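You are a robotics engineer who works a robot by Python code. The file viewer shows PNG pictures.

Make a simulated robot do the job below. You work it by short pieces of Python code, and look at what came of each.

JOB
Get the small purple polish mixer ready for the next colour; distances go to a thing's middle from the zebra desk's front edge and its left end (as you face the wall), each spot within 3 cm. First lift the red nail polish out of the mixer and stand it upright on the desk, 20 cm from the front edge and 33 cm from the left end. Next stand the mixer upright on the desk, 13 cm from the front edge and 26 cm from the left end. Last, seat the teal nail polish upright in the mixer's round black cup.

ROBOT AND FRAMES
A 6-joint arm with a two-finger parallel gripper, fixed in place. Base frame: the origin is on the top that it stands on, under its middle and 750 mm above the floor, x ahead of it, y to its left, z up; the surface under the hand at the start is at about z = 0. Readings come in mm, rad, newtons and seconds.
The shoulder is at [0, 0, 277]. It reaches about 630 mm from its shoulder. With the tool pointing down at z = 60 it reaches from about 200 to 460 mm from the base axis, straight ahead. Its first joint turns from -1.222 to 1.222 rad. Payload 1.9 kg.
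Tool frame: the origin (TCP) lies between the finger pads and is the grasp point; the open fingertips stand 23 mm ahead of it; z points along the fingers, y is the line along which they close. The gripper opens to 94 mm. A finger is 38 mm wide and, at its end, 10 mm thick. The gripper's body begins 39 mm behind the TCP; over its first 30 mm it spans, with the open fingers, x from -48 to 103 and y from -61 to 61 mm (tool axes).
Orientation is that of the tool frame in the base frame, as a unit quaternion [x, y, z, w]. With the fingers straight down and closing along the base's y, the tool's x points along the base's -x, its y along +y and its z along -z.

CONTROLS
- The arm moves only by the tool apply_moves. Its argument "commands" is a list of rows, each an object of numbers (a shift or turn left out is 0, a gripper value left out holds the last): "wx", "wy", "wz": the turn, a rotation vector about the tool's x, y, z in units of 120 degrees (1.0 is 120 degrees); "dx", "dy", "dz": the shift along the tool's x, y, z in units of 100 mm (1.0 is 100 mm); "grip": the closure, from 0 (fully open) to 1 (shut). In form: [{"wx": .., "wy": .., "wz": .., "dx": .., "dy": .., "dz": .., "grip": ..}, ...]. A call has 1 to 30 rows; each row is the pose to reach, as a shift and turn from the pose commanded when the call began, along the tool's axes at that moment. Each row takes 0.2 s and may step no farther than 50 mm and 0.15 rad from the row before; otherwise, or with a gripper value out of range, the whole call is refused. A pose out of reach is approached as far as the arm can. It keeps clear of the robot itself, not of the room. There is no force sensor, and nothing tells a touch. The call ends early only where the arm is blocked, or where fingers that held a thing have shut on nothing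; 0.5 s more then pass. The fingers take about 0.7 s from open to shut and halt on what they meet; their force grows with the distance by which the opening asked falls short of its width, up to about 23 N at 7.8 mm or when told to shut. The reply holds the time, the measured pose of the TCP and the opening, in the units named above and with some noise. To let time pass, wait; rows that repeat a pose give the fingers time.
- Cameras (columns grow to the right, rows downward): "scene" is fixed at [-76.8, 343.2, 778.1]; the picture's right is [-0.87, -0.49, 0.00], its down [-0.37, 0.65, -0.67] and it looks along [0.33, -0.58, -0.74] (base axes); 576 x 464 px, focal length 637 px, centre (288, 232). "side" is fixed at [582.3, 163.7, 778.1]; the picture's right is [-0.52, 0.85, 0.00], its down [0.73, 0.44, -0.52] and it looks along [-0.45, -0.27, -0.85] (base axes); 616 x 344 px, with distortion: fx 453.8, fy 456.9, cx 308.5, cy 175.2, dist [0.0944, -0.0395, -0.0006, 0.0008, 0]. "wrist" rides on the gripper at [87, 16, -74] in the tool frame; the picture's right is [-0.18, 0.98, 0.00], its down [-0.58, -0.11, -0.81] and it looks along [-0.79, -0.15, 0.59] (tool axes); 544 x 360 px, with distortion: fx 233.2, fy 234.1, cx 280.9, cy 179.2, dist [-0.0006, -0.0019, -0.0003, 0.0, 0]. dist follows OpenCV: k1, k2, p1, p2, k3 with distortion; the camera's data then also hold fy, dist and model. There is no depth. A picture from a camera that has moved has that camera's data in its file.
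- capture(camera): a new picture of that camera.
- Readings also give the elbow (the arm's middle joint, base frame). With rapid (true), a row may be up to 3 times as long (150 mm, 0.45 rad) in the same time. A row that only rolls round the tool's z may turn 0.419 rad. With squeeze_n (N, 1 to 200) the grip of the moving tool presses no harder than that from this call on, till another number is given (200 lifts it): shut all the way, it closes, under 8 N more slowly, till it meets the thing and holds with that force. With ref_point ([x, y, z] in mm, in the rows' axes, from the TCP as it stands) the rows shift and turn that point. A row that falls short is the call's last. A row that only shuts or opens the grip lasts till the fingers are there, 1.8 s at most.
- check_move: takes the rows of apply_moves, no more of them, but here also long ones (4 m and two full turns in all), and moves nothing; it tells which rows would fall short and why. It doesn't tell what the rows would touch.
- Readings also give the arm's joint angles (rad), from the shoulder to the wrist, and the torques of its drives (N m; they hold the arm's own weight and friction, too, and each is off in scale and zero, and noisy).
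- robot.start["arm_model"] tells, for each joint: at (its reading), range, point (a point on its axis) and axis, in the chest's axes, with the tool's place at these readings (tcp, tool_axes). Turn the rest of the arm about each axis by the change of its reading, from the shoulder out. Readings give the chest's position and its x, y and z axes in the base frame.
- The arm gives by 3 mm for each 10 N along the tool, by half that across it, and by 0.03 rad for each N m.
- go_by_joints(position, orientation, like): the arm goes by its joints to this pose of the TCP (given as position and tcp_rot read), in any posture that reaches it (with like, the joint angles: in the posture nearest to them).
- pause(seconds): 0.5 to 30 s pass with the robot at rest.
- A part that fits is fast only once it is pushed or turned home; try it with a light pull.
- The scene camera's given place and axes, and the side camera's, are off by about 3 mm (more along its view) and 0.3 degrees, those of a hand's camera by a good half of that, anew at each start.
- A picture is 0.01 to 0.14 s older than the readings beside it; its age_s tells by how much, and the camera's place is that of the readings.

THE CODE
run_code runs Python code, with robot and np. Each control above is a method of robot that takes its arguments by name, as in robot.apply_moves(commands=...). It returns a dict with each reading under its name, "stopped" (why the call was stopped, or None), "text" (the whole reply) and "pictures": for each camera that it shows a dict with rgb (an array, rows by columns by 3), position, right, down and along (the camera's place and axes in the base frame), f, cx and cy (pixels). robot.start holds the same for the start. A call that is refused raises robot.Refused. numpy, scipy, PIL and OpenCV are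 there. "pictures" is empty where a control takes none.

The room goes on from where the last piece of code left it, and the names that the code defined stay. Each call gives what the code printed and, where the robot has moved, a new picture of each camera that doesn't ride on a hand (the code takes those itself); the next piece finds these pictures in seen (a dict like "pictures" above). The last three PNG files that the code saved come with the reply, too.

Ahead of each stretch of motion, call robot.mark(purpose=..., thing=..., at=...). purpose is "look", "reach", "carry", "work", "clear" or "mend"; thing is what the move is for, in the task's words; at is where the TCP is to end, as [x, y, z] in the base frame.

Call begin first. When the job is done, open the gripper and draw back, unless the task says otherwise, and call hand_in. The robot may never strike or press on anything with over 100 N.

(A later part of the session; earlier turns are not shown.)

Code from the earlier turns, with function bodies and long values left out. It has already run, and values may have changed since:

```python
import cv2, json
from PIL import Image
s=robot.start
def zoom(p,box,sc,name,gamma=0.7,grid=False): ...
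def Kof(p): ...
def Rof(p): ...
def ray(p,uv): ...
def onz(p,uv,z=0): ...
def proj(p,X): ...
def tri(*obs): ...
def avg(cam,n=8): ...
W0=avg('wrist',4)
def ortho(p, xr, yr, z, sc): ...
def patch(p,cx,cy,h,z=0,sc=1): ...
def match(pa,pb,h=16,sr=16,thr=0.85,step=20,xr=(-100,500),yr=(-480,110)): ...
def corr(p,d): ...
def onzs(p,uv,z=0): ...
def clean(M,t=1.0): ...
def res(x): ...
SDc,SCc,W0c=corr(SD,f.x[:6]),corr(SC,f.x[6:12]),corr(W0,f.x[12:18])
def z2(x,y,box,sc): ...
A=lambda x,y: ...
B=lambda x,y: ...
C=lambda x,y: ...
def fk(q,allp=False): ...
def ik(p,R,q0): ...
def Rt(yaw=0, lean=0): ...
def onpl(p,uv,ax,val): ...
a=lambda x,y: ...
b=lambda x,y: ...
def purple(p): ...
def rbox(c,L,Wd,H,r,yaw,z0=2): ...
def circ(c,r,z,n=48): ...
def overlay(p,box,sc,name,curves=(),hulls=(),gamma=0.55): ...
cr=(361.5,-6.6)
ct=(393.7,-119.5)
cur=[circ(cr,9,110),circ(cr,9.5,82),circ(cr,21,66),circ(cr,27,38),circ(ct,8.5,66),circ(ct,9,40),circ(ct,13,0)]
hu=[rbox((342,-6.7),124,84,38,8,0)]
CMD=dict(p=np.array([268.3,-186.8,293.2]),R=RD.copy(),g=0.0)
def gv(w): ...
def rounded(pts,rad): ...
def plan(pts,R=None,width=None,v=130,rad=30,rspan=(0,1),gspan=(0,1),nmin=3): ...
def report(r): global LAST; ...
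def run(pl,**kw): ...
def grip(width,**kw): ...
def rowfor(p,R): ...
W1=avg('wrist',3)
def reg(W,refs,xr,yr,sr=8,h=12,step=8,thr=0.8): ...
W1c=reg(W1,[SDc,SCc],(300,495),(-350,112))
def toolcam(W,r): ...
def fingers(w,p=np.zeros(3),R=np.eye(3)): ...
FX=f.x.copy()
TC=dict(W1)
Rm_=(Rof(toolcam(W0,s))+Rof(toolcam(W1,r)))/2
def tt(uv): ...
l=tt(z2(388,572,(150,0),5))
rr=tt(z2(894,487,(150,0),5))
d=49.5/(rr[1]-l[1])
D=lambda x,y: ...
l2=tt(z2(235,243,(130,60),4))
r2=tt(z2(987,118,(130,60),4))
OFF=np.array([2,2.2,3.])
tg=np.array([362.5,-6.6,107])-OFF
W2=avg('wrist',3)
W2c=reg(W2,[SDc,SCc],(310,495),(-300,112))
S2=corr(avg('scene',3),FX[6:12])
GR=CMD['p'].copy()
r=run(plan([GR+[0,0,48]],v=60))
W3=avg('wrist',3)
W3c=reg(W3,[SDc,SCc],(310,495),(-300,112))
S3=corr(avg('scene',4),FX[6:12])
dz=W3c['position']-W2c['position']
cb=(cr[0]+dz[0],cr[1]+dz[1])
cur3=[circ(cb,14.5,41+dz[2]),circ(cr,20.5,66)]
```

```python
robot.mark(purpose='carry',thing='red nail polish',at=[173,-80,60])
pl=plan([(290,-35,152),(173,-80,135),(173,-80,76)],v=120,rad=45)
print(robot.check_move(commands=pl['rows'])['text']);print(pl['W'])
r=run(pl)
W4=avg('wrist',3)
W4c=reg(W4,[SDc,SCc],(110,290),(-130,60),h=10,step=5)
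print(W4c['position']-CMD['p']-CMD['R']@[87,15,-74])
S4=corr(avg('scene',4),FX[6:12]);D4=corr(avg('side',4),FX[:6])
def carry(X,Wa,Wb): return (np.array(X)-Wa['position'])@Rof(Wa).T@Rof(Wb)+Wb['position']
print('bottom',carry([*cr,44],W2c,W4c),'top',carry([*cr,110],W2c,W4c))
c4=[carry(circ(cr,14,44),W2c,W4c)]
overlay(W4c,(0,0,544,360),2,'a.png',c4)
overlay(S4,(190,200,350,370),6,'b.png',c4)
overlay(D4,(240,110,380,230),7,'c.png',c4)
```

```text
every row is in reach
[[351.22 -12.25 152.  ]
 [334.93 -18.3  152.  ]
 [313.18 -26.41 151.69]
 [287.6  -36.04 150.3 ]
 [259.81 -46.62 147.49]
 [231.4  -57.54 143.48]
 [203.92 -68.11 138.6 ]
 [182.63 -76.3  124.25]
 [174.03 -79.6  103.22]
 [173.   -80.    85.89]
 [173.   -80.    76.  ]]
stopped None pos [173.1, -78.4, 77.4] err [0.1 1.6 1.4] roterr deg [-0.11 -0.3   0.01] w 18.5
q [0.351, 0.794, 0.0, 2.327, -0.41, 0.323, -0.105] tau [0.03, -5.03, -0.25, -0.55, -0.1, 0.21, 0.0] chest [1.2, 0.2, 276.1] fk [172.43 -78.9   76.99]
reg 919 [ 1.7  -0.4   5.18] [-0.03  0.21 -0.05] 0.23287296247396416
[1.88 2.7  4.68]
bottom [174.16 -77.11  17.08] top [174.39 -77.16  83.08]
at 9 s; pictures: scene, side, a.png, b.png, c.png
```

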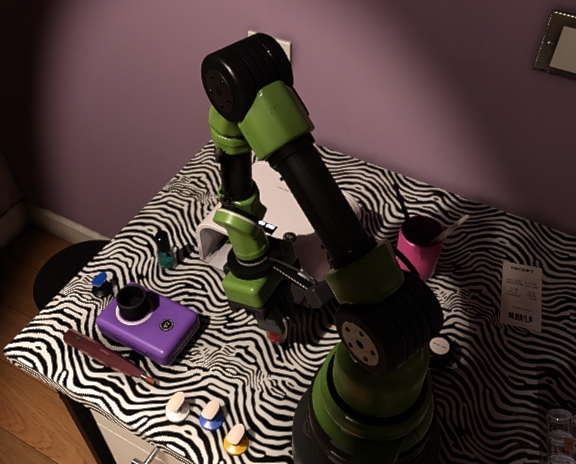

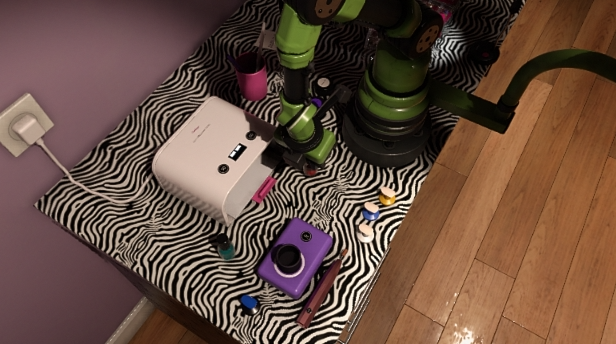

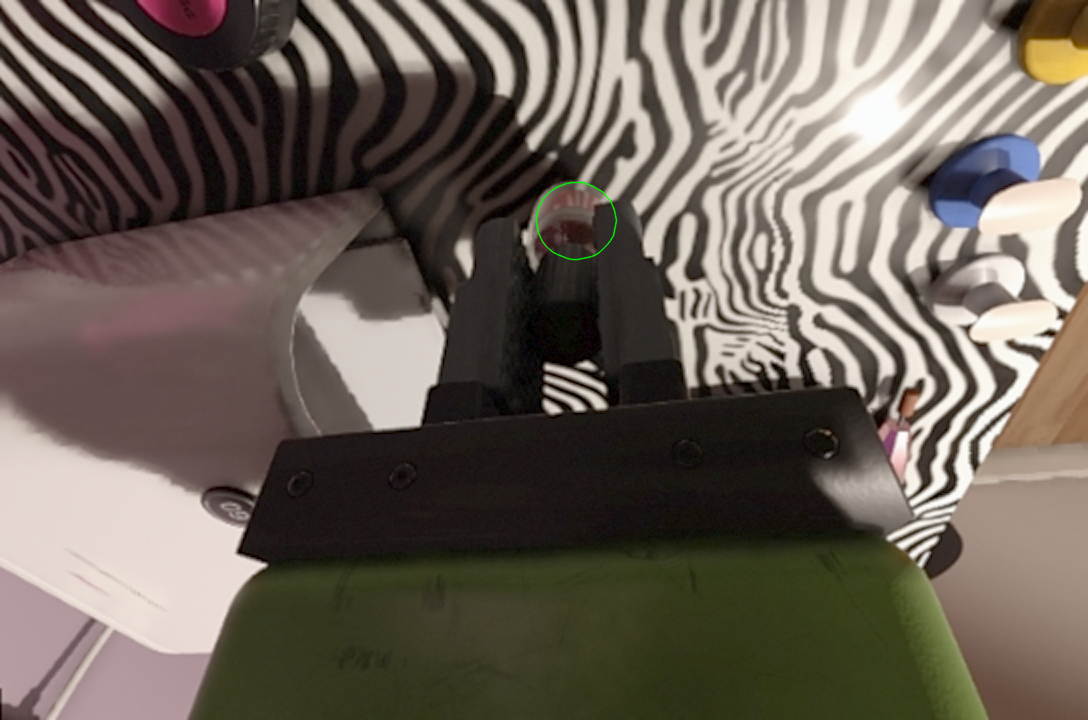

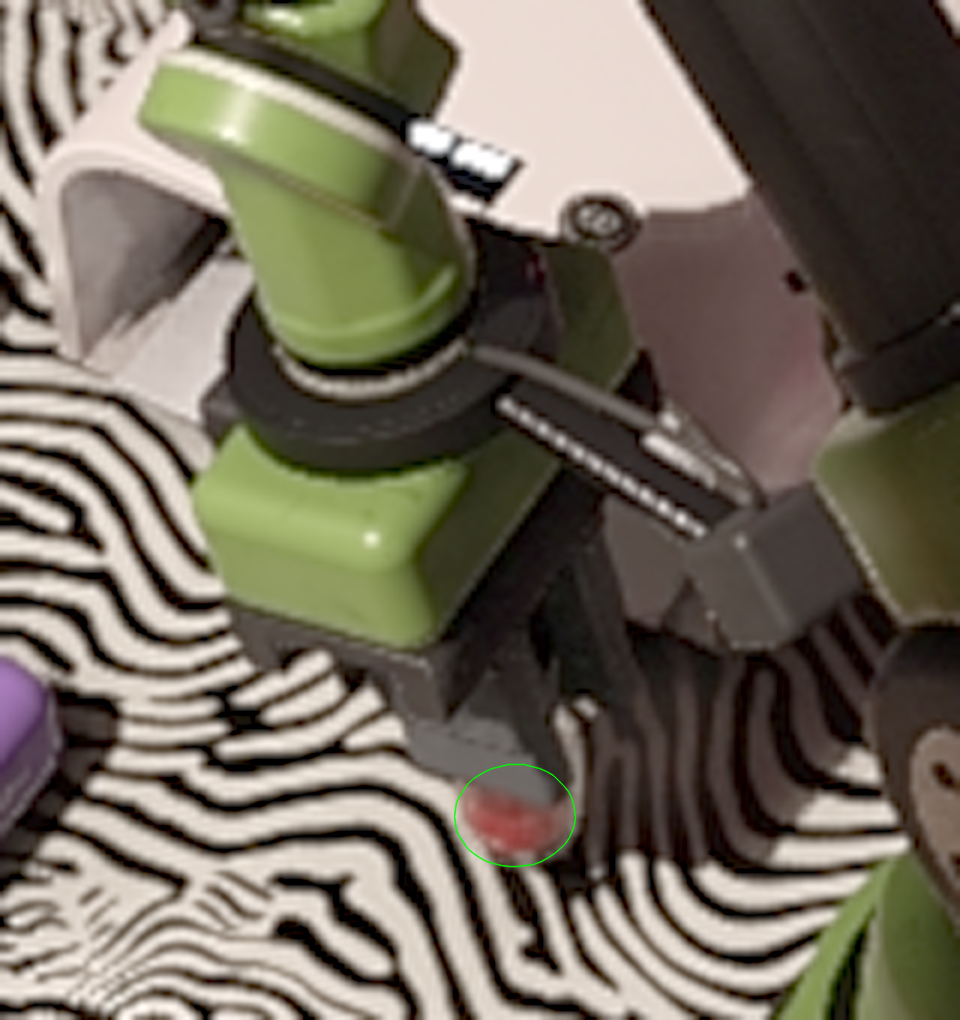

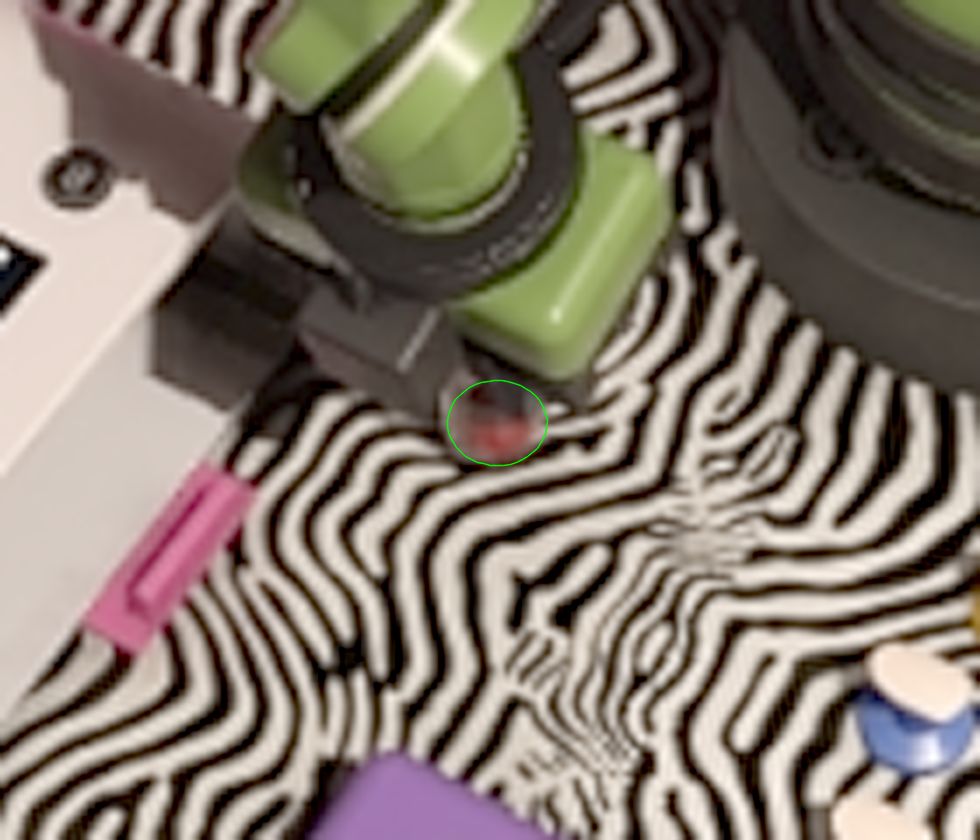

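```python
robot.mark(purpose='carry',thing='red nail polish',at=[172.3,-81.5,58.3])
r=run(plan([(172.3,-81.5,58.3)],v=25))
W5=avg('wrist',3)
W5c=reg(W5,[SDc,SCc],(110,290),(-130,60),h=10,step=5)
print(W5c['position']-CMD['p']-CMD['R']@[87,15,-74])
print('bottom',carry([*cr,44],W2c,W5c),'top',carry([*cr,110],W2c,W5c))
Image.fromarray(np.hstack([zoom(W,(235,70,335,200),5,'a.png',.45) for W in(W4,W5)])).save('a.png')
cc=(361.4,-6.6)
cup=[circ(cc,20.3,68),circ(cc,17.5,68),circ(cc,17.5,44)]
Image.fromarray(np.hstack([ortho(S4,(325,400),(-45,30),68,7),ortho(D4,(325,400),(-45,30),68,7)])).save('b.png')
overlay(S4,(105,272,165,332),12,'c.png',cup,gamma=.4)
```

```text
stopped None pos [172.6, -80.9, 61.7] err [0.3 0.6 3.4] roterr deg [ 0.  -0.3  0. ] w 18.5
q [0.361, 0.864, 0.0, 2.313, -0.482, 0.26, -0.01] tau [0.75, -3.52, -0.35, -0.34, 0.04, -0.05, -0.04] chest [1.2, 0.2, 276.1] fk [171.59 -80.83  61.17]
reg 814 [1.23 0.55 4.02] [-0.08 -0.05 -0.03] 0.20833353207116778
[0.71 2.05 5.72]
bottom [173.42 -79.12   0.87] top [173.18 -79.22  66.86]
at 11 s; pictures: scene, side, a.png, b.png, c.png
```

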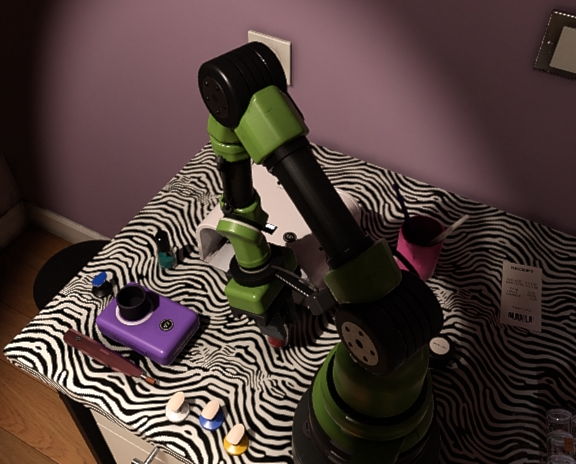

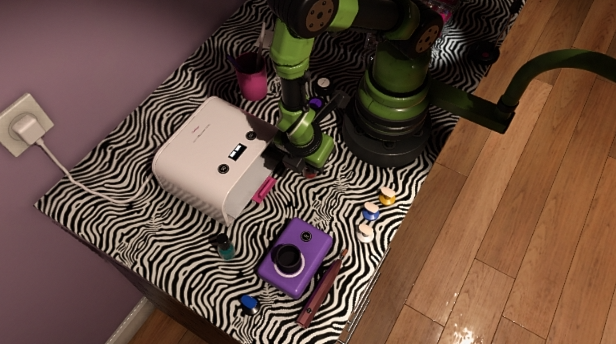

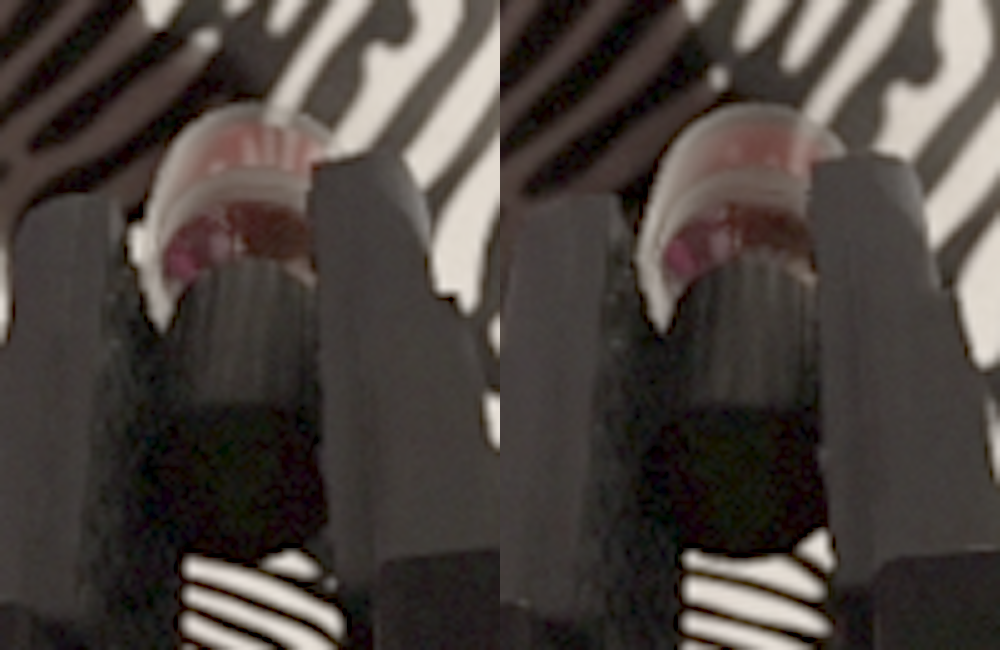

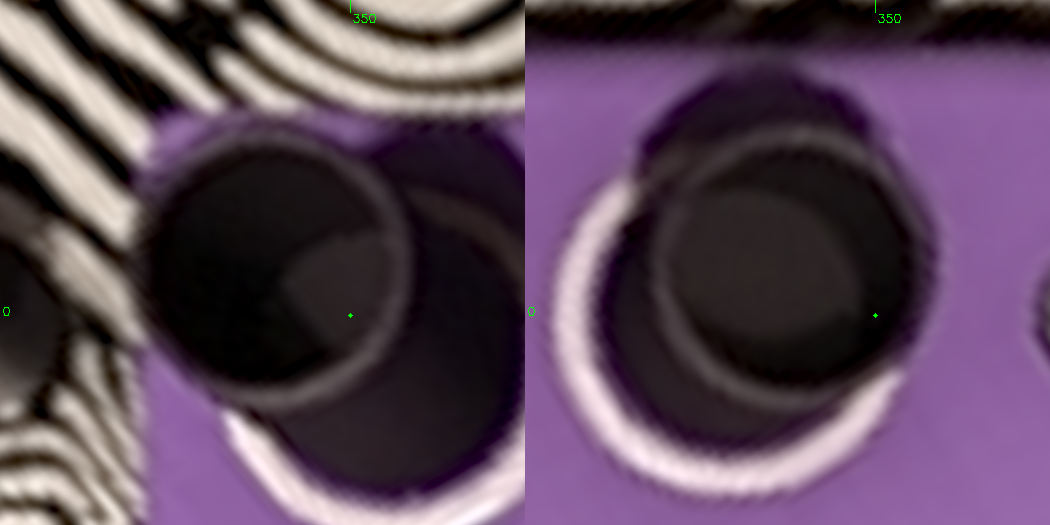

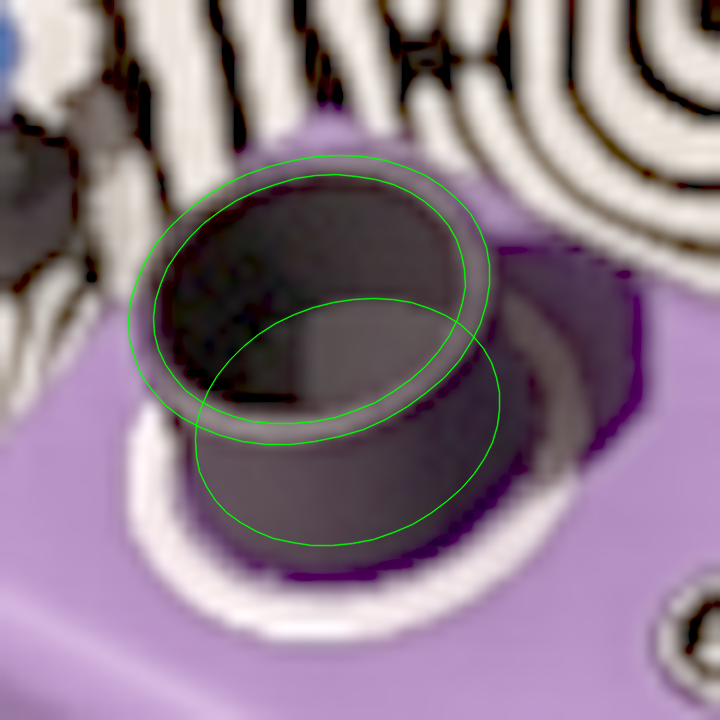

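```python
robot.mark(purpose='clear',thing='red nail polish',at=[172.3,-81.5,58.3])
grip(44)
robot.mark(purpose='reach',thing='purple polish mixer',at=[344,-9,36])
pl=plan([(180,-81.5,132),(344,-9,132),(344,-9,80)],Rt(0,6),92,v=125,rad=(36,36),rspan=(0.2,.85),gspan=(0.22,.7))
print(robot.check_move(commands=pl['rows'])['text']);print(np.c_[pl['W'],[94*(1-x['grip']) for x in pl['rows']]])
r=run(pl)
W6=avg('wrist',3)
W6c=reg(W6,[SDc,SCc],(280,495),(-250,112))
print(W6c['position']-CMD['p']-CMD['R']@[87,15,-74])
S6=corr(avg('scene',4),FX[6:12]);D6=corr(avg('side',4),FX[:6])
hu=[rbox((342,-6.7),124,83.5,38,8,0)]
overlay(W6c,(0,0,544,360),2,'a.png',cup[:2],hu)
Image.fromarray(ortho(W6c,(265,440),(-70,90),29,6)).save('b.png')
rc=(173.3,-79.2)
overlay(D6,(270,130,360,210),10,'c.png',[circ(rc,14,0),circ(rc,9,66.5)])
```

```text
stopped None pos [171.8, -80.8, 58.2] err [-0.5  0.7 -0.1] roterr deg [ 0.  -0.3  0. ] w 44.1
q [0.361, 0.874, 0.0, 2.309, -0.492, 0.251, 0.005] tau [-0.07, -5.71, -0.46, -0.49, -0.03, 0.36, 0.02] chest [1.2, 0.2, 276.1] fk [172.21 -80.94  58.85]
every row is in reach
[[173.33 -81.5   68.2   44.  ]
 [175.13 -81.5   85.35  44.  ]
 [178.63 -81.   108.09  44.  ]
 [194.76 -74.8  128.28  49.78]
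 [222.13 -62.87 132.    60.63]
 [251.22 -50.01 132.    72.  ]
 [280.32 -37.15 132.    83.37]
 [308.07 -24.88 132.    92.  ]
 [332.18 -14.22 126.17  92.  ]
 [343.04  -9.42 107.13  92.  ]
 [344.    -9.    89.96  92.  ]
 [344.    -9.    80.    92.  ]]
stopped None pos [343.6, -8.3, 80.1] err [-0.4  0.7  0.1] roterr deg [ 0.13 -0.16  0.22] w 92.2
q [0.024, 0.977, 0.0, 1.573, -0.213, 0.81, -0.237] tau [0.37, -7.14, -0.27, -2.31, 0.06, 0.04, 0.04] chest [1.2, 0.2, 276.1] fk [342.66  -8.37  80.45]
reg 392 [1.28 0.71 4.5 ] [ 0.06 -0.09 -0.04] 0.295642516198204
[-0.13  1.91  3.35]
at 14 s; pictures: scene, side, a.png, b.png, c.png
```

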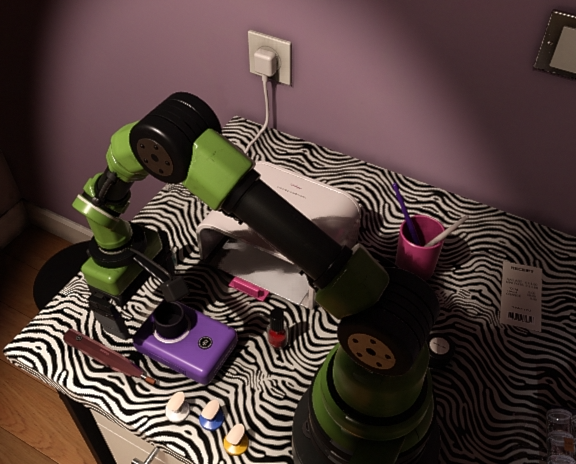

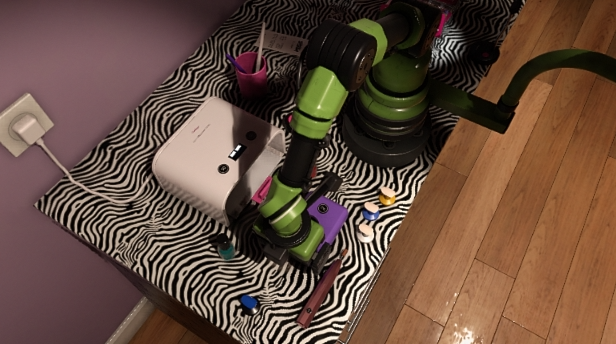

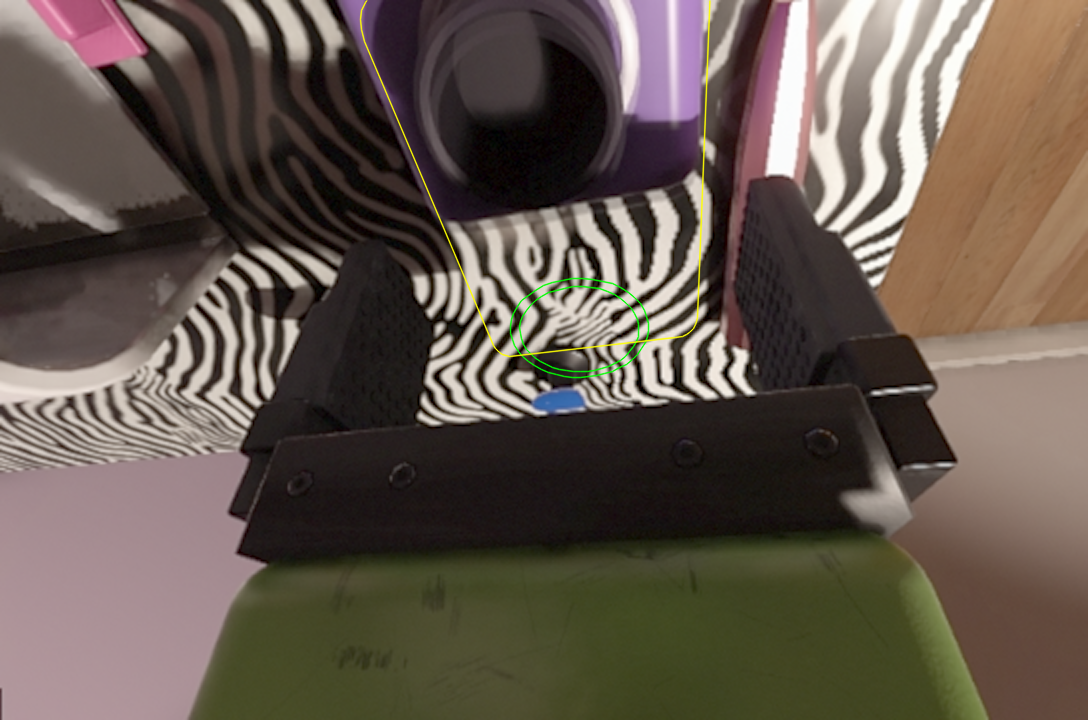

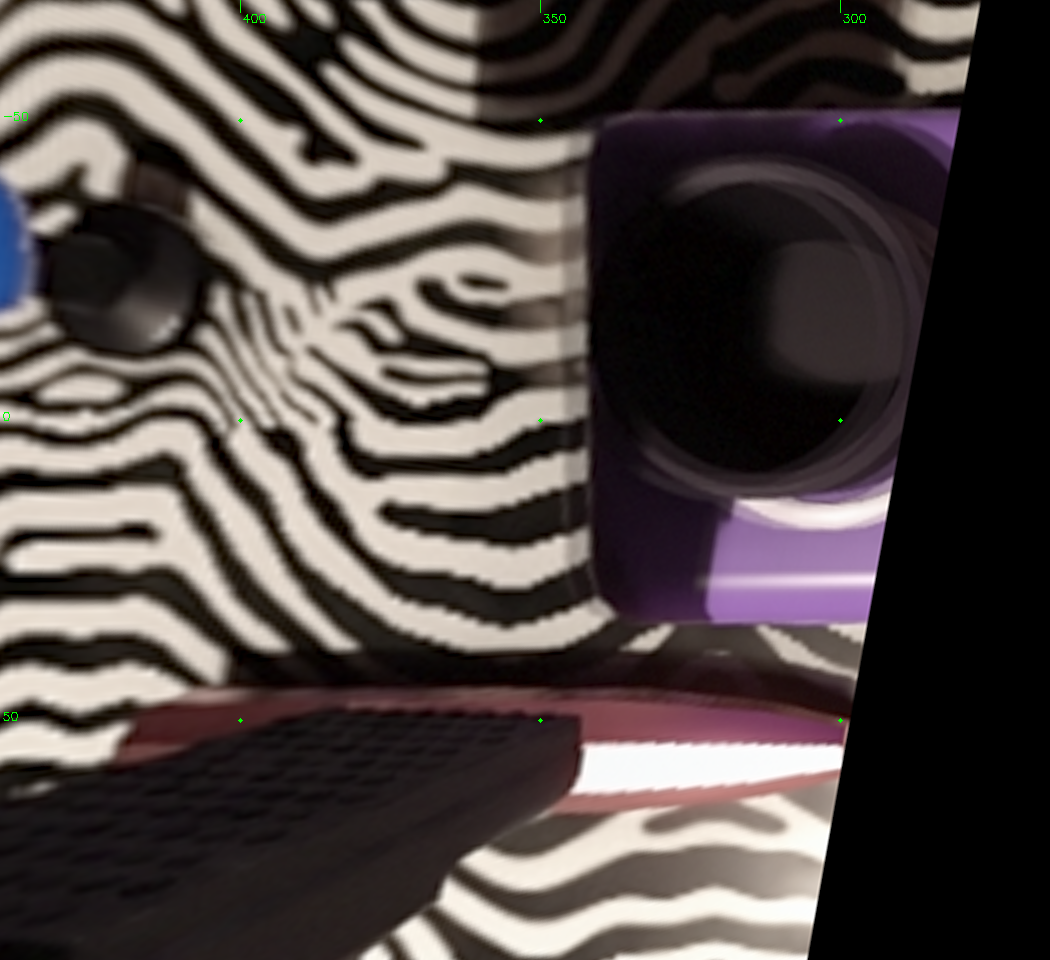

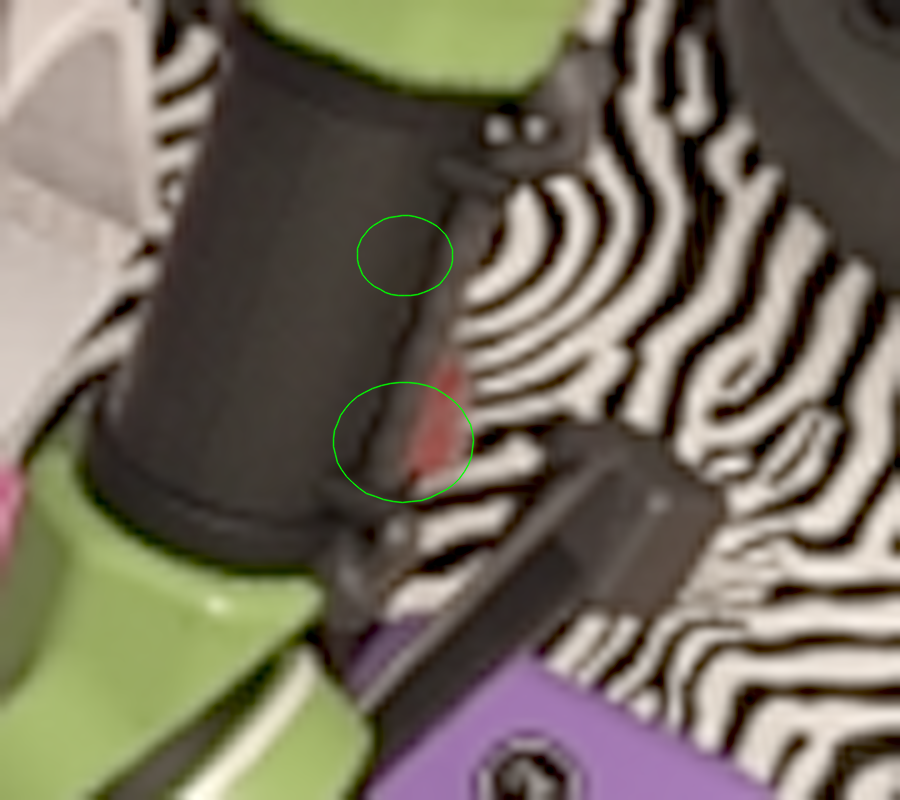

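```python
import time
ws=[]
for i in range(4):
    ws.append(robot.capture(camera='wrist')['pictures']['wrist']); time.sleep(0.13)
print([float(np.abs(cv2.GaussianBlur(w['rgb'].astype(np.float32)-W6['rgb'],(0,0),1))[0:120,170:360].max()) for w in ws])
Image.fromarray(np.vstack([np.hstack([zoom(w,(165,0,365,130),3,'a.png',.45) for w in ws[i:i+2]]) for i in(0,2)])).save('a.png')
S7=corr(avg('scene',4),FX[6:12]);D7=corr(avg('side',4),FX[:6])
mc=(280,-9);cc=(299.4,-9)
cup=[circ(cc,20.3,68),circ(cc,17.5,68),circ(rc,14,0),circ(rc,9,66.5),circ(ct,14,0),circ(ct,9,66)]
hu=[rbox(mc,124,83.5,38,8,0)]
overlay(S7,(120,270,300,400),7,'b.png',cup,hu)
overlay(D7,(200,170,400,320),6,'c.png',cup,hu)
```

```text
[61.28935241699219, 65.53402709960938, 63.00303649902344, 63.46116256713867]
at 14 s; pictures: a.png, b.png, c.png
```

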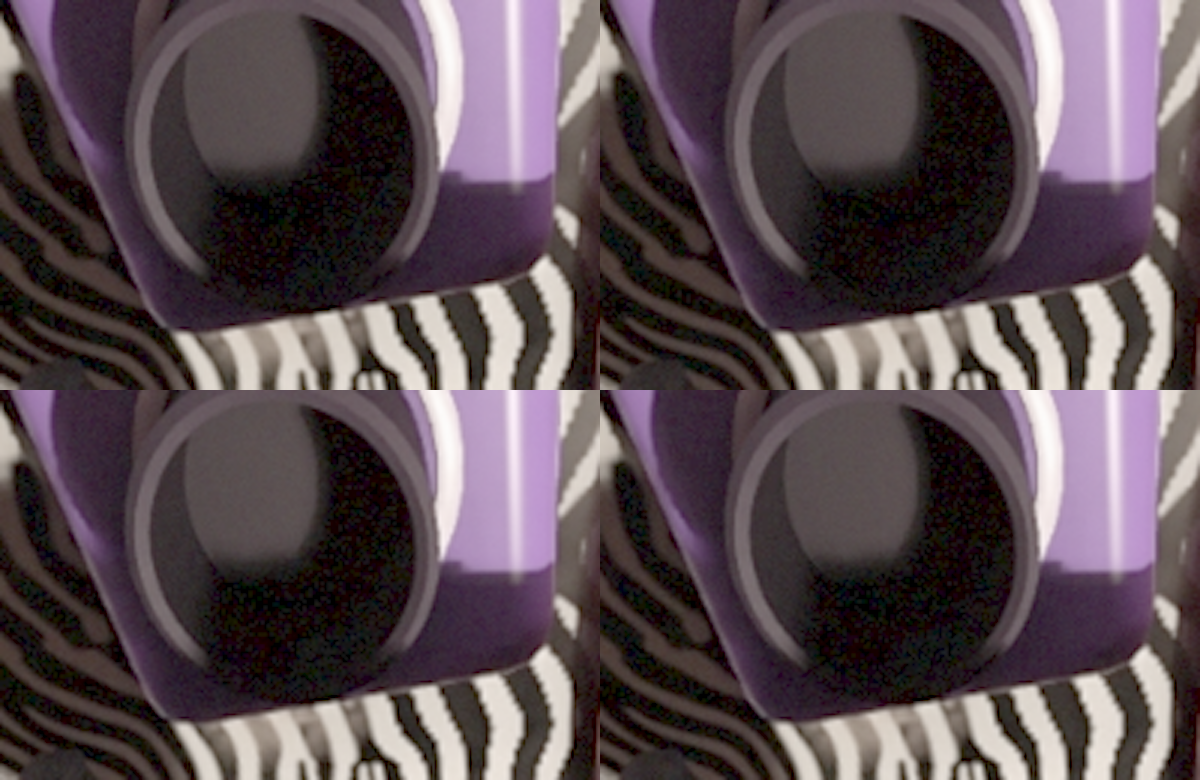

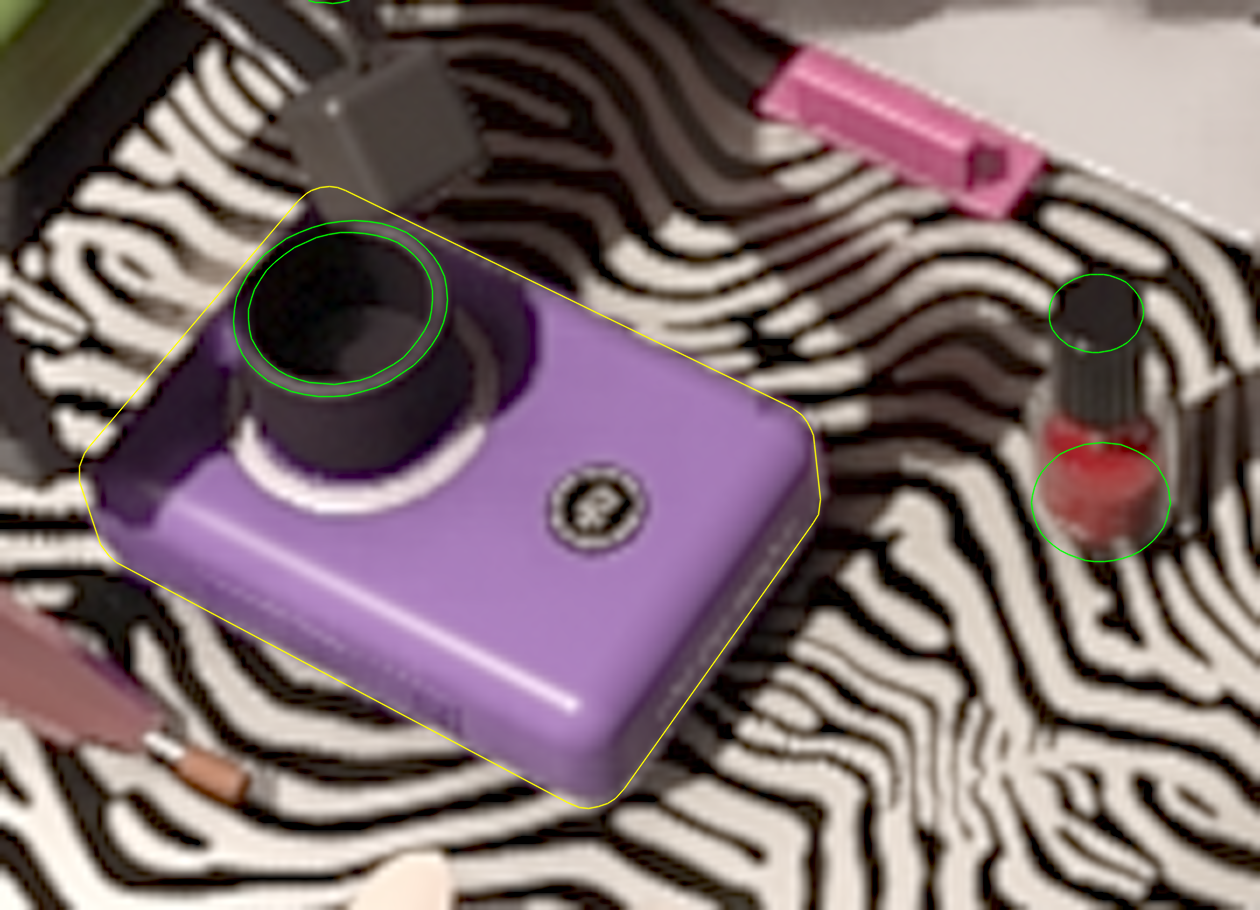

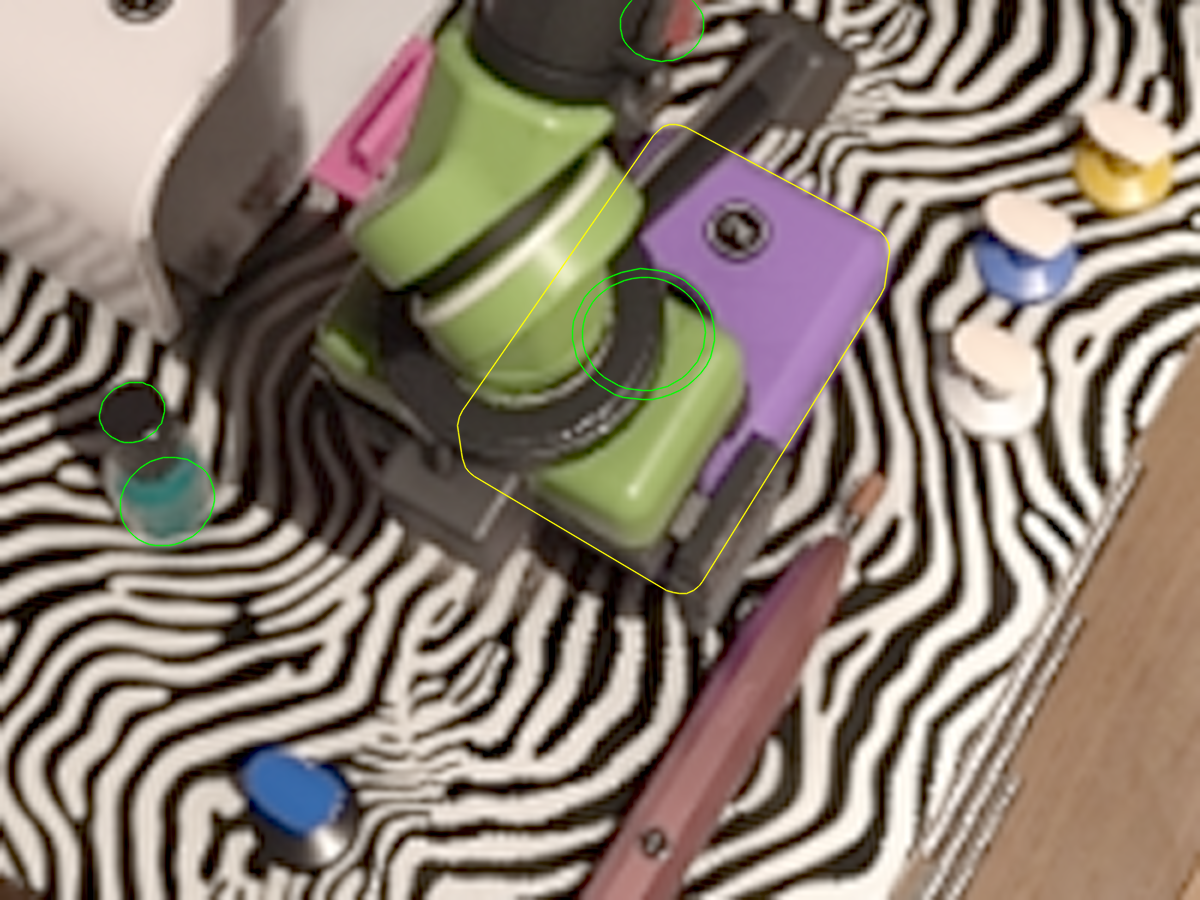

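```python
W7=avg('wrist',3);W7c=reg(W7,[SDc,SCc],(280,495),(-250,112))
print(W7c['position']-CMD['p']-CMD['R']@[87,15,-74])
print(float(np.abs(cv2.GaussianBlur(W7['rgb']-ws[-1]['rgb'].astype(np.float32),(0,0),1))[0:120,170:360].max()))
Image.fromarray(ortho(W7c,(265,365),(-65,55),29,8)).save('a.png')
print('button',tri((S7,z2(597,508,(120,270),7)),(D7,z2(737,230,(200,170),6))))
```

```text
reg 395 [1.28 0.73 4.46] [ 0.05 -0.09 -0.05] 0.2838168075309777
[-0.13  1.93  3.27]
14.862275123596191
button (array([244.  ,  -9.55,  39.05]), [array([0., 0.]), array([0., 0.])])
at 14 s; pictures: a.png
```

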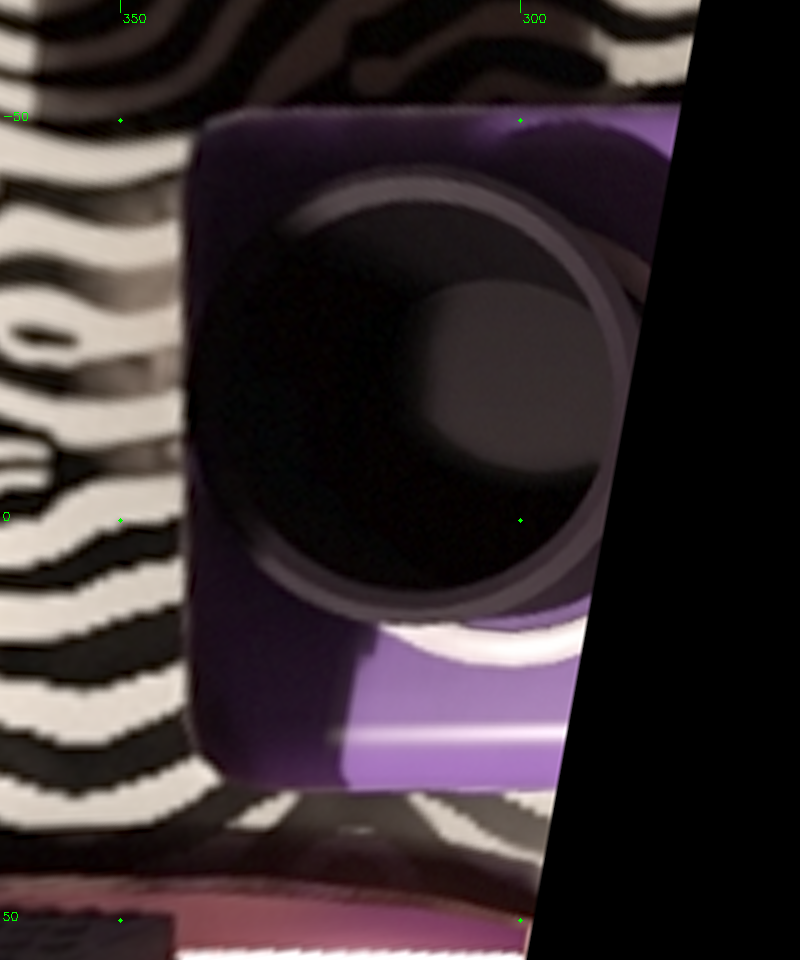

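```python
robot.mark(purpose='reach',thing='purple polish mixer',at=[283,-11,36])
pl=plan([(283,-11,78),(283,-11,36)],v=65,rad=28)
print(robot.check_move(commands=pl['rows'])['text']);print(pl['W'])
r=run(pl)
W8=avg('wrist',3)
try:
    W8c=reg(W8,[SDc,SCc,S4,D4],(180,420),(-150,112),h=10,step=6)
    print(W8c['position']-CMD['p']-CMD['R']@[87,15,-74])
except Exception as e: print(e);W8c=W8
S8=corr(avg('scene',3),FX[6:12])
overlay(W8c,(0,0,544,360),2,'a.png',cup[:2],hu)
overlay(S8,(110,250,300,410),6,'b.png',cup,hu)
```

```text
every row is in reach
[[338.11  -9.19  79.81]
 [327.32  -9.55  79.45]
 [313.28 -10.01  78.99]
 [297.89 -10.51  76.43]
 [286.43 -10.89  66.23]
 [283.07 -11.    52.69]
 [283.   -11.    41.9 ]
 [283.   -11.    36.  ]]
stopped None pos [283.1, -11.6, 37.0] err [ 0.1 -0.6  1. ] roterr deg [ 0.13 -0.04  0.22] w 92.2
q [0.038, 1.007, 0.0, 1.906, -0.105, 0.386, -0.131] tau [0.13, -6.33, -0.36, -1.72, 0.04, 0.0, 0.01] chest [1.2, 0.2, 276.1] fk [282.61 -11.11  36.41]
reg 197 [ 0.22 -0.8   3.86] [0.23 0.12 0.09] 0.378245177963478
[0.91 0.2  3.87]
at 16 s; pictures: scene, side, a.png, b.png
```

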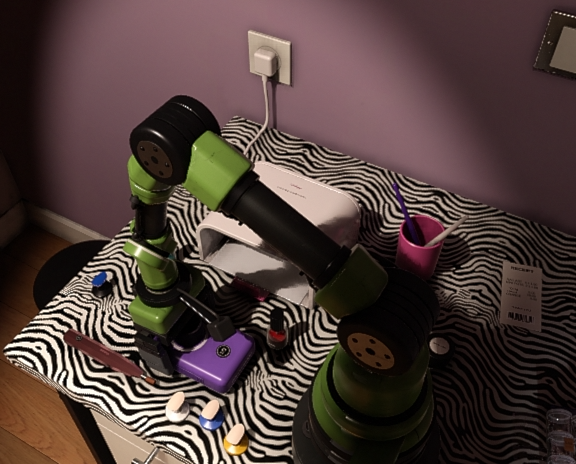

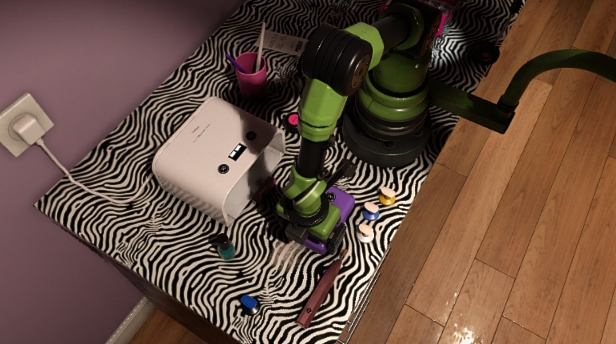

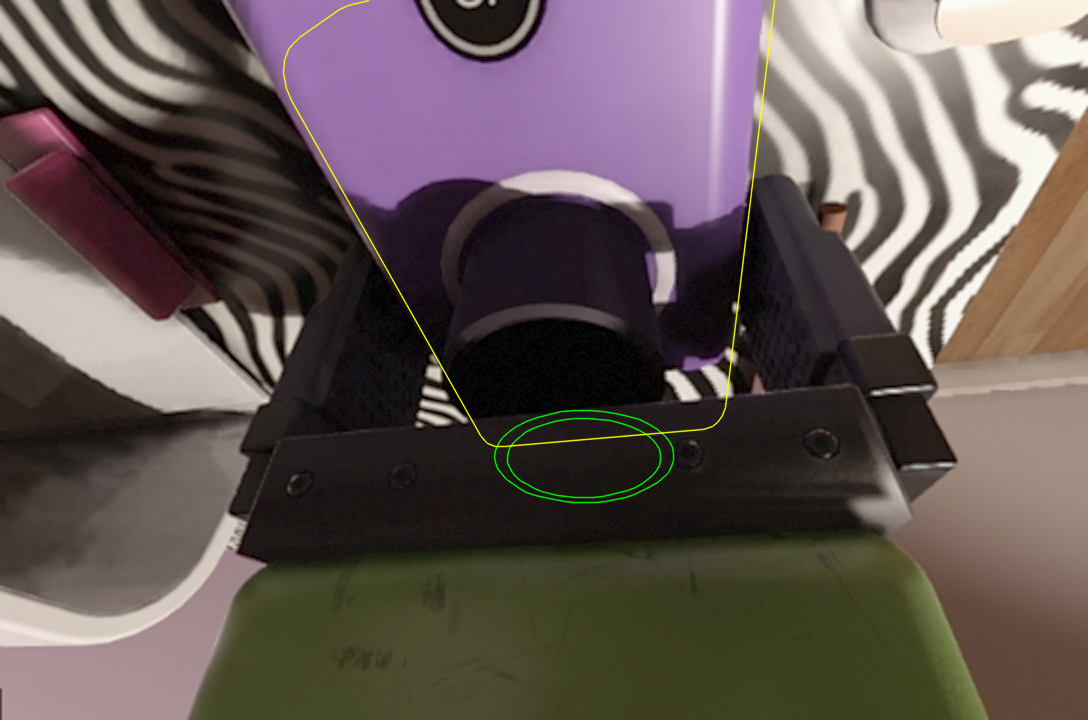

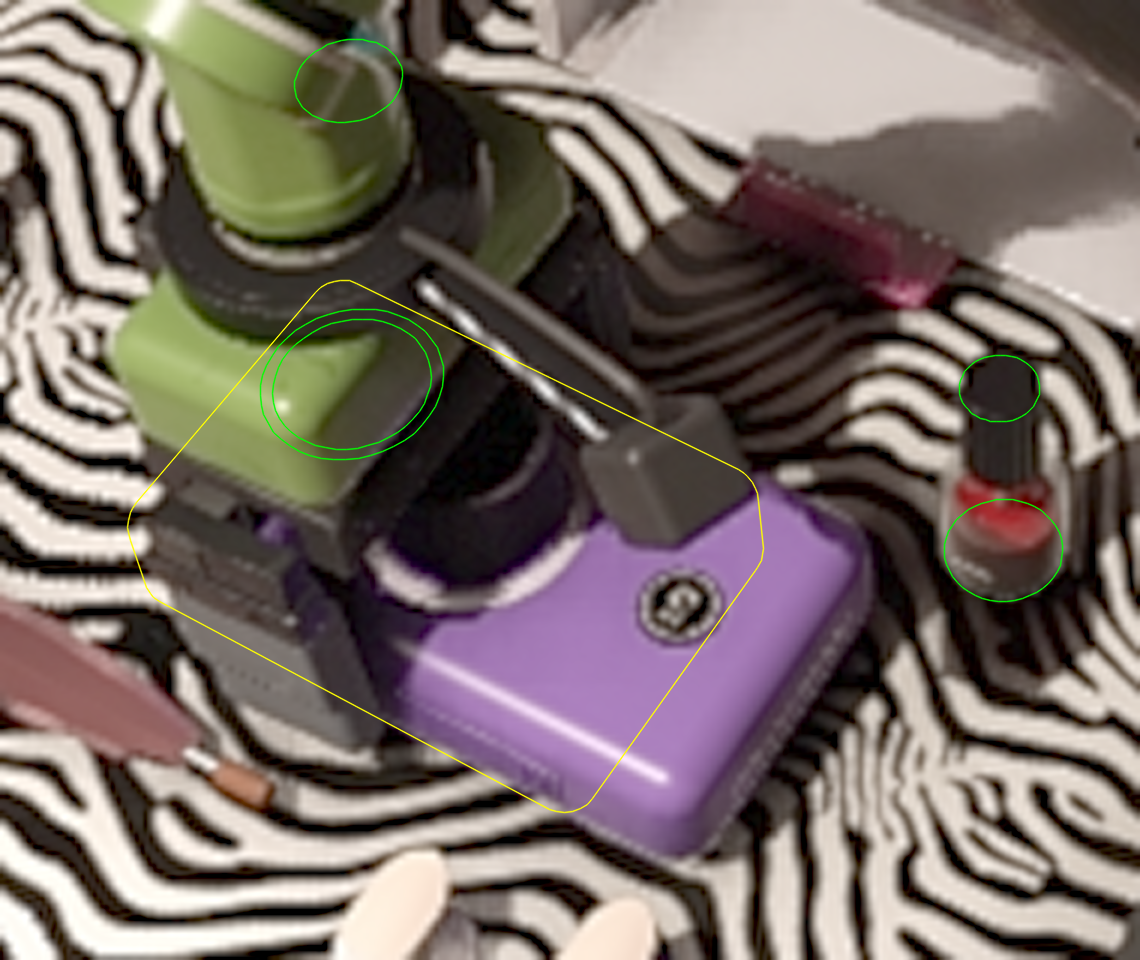

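```python
print(LAST['time'])
ws=[]
for i in range(4):
    c=robot.capture(camera='wrist');ws.append(c['pictures']['wrist']); time.sleep(0.4)
print([float(np.abs(cv2.GaussianBlur(w['rgb'].astype(np.float32)-W8['rgb'],(0,0),1))[0:200,120:380].max()) for w in ws],[w['age_s'] for w in ws])
Image.fromarray(np.vstack([np.hstack([zoom(w,(100,0,400,220),2,'a.png',.45) for w in pr]) for pr in([W8,ws[0]],ws[2:4])])).save('a.png')
S9=corr(avg('scene',4),FX[6:12]);D9=corr(avg('side',4),FX[:6])
bt=onz(S9,z2(680,606,(110,250),6),39);print(bt,onz(W8c,z2(560,265,(0,0),2),38))
mc=(bt[0]+36,bt[1]+.5);cc=(mc[0]+19.4,mc[1])
cup=[circ(cc,20.3,68),circ(cc,17.5,68),circ(cc,26.5,38),circ(bt,9.5,39),circ(rc,14,0),circ(rc,9,66.5),circ(ct,14,0),circ(ct,9,66)]
hu=[rbox(mc,124,84.5,38,8,0)]
overlay(W8c,(0,0,544,360),2,'b.png',cup[:4],hu)
overlay(D9,(200,150,400,320),6,'c.png',cup,hu)
```

```text
16.1
[5.120715618133545, 2.427467107772827, 2.600454568862915, 5.060683727264404] [0.033, 0.033, 0.033, 0.033]
[215.7 -10.4  39. ] [266.12  -8.72  38.  ]
at 16 s; pictures: a.png, b.png, c.png
```

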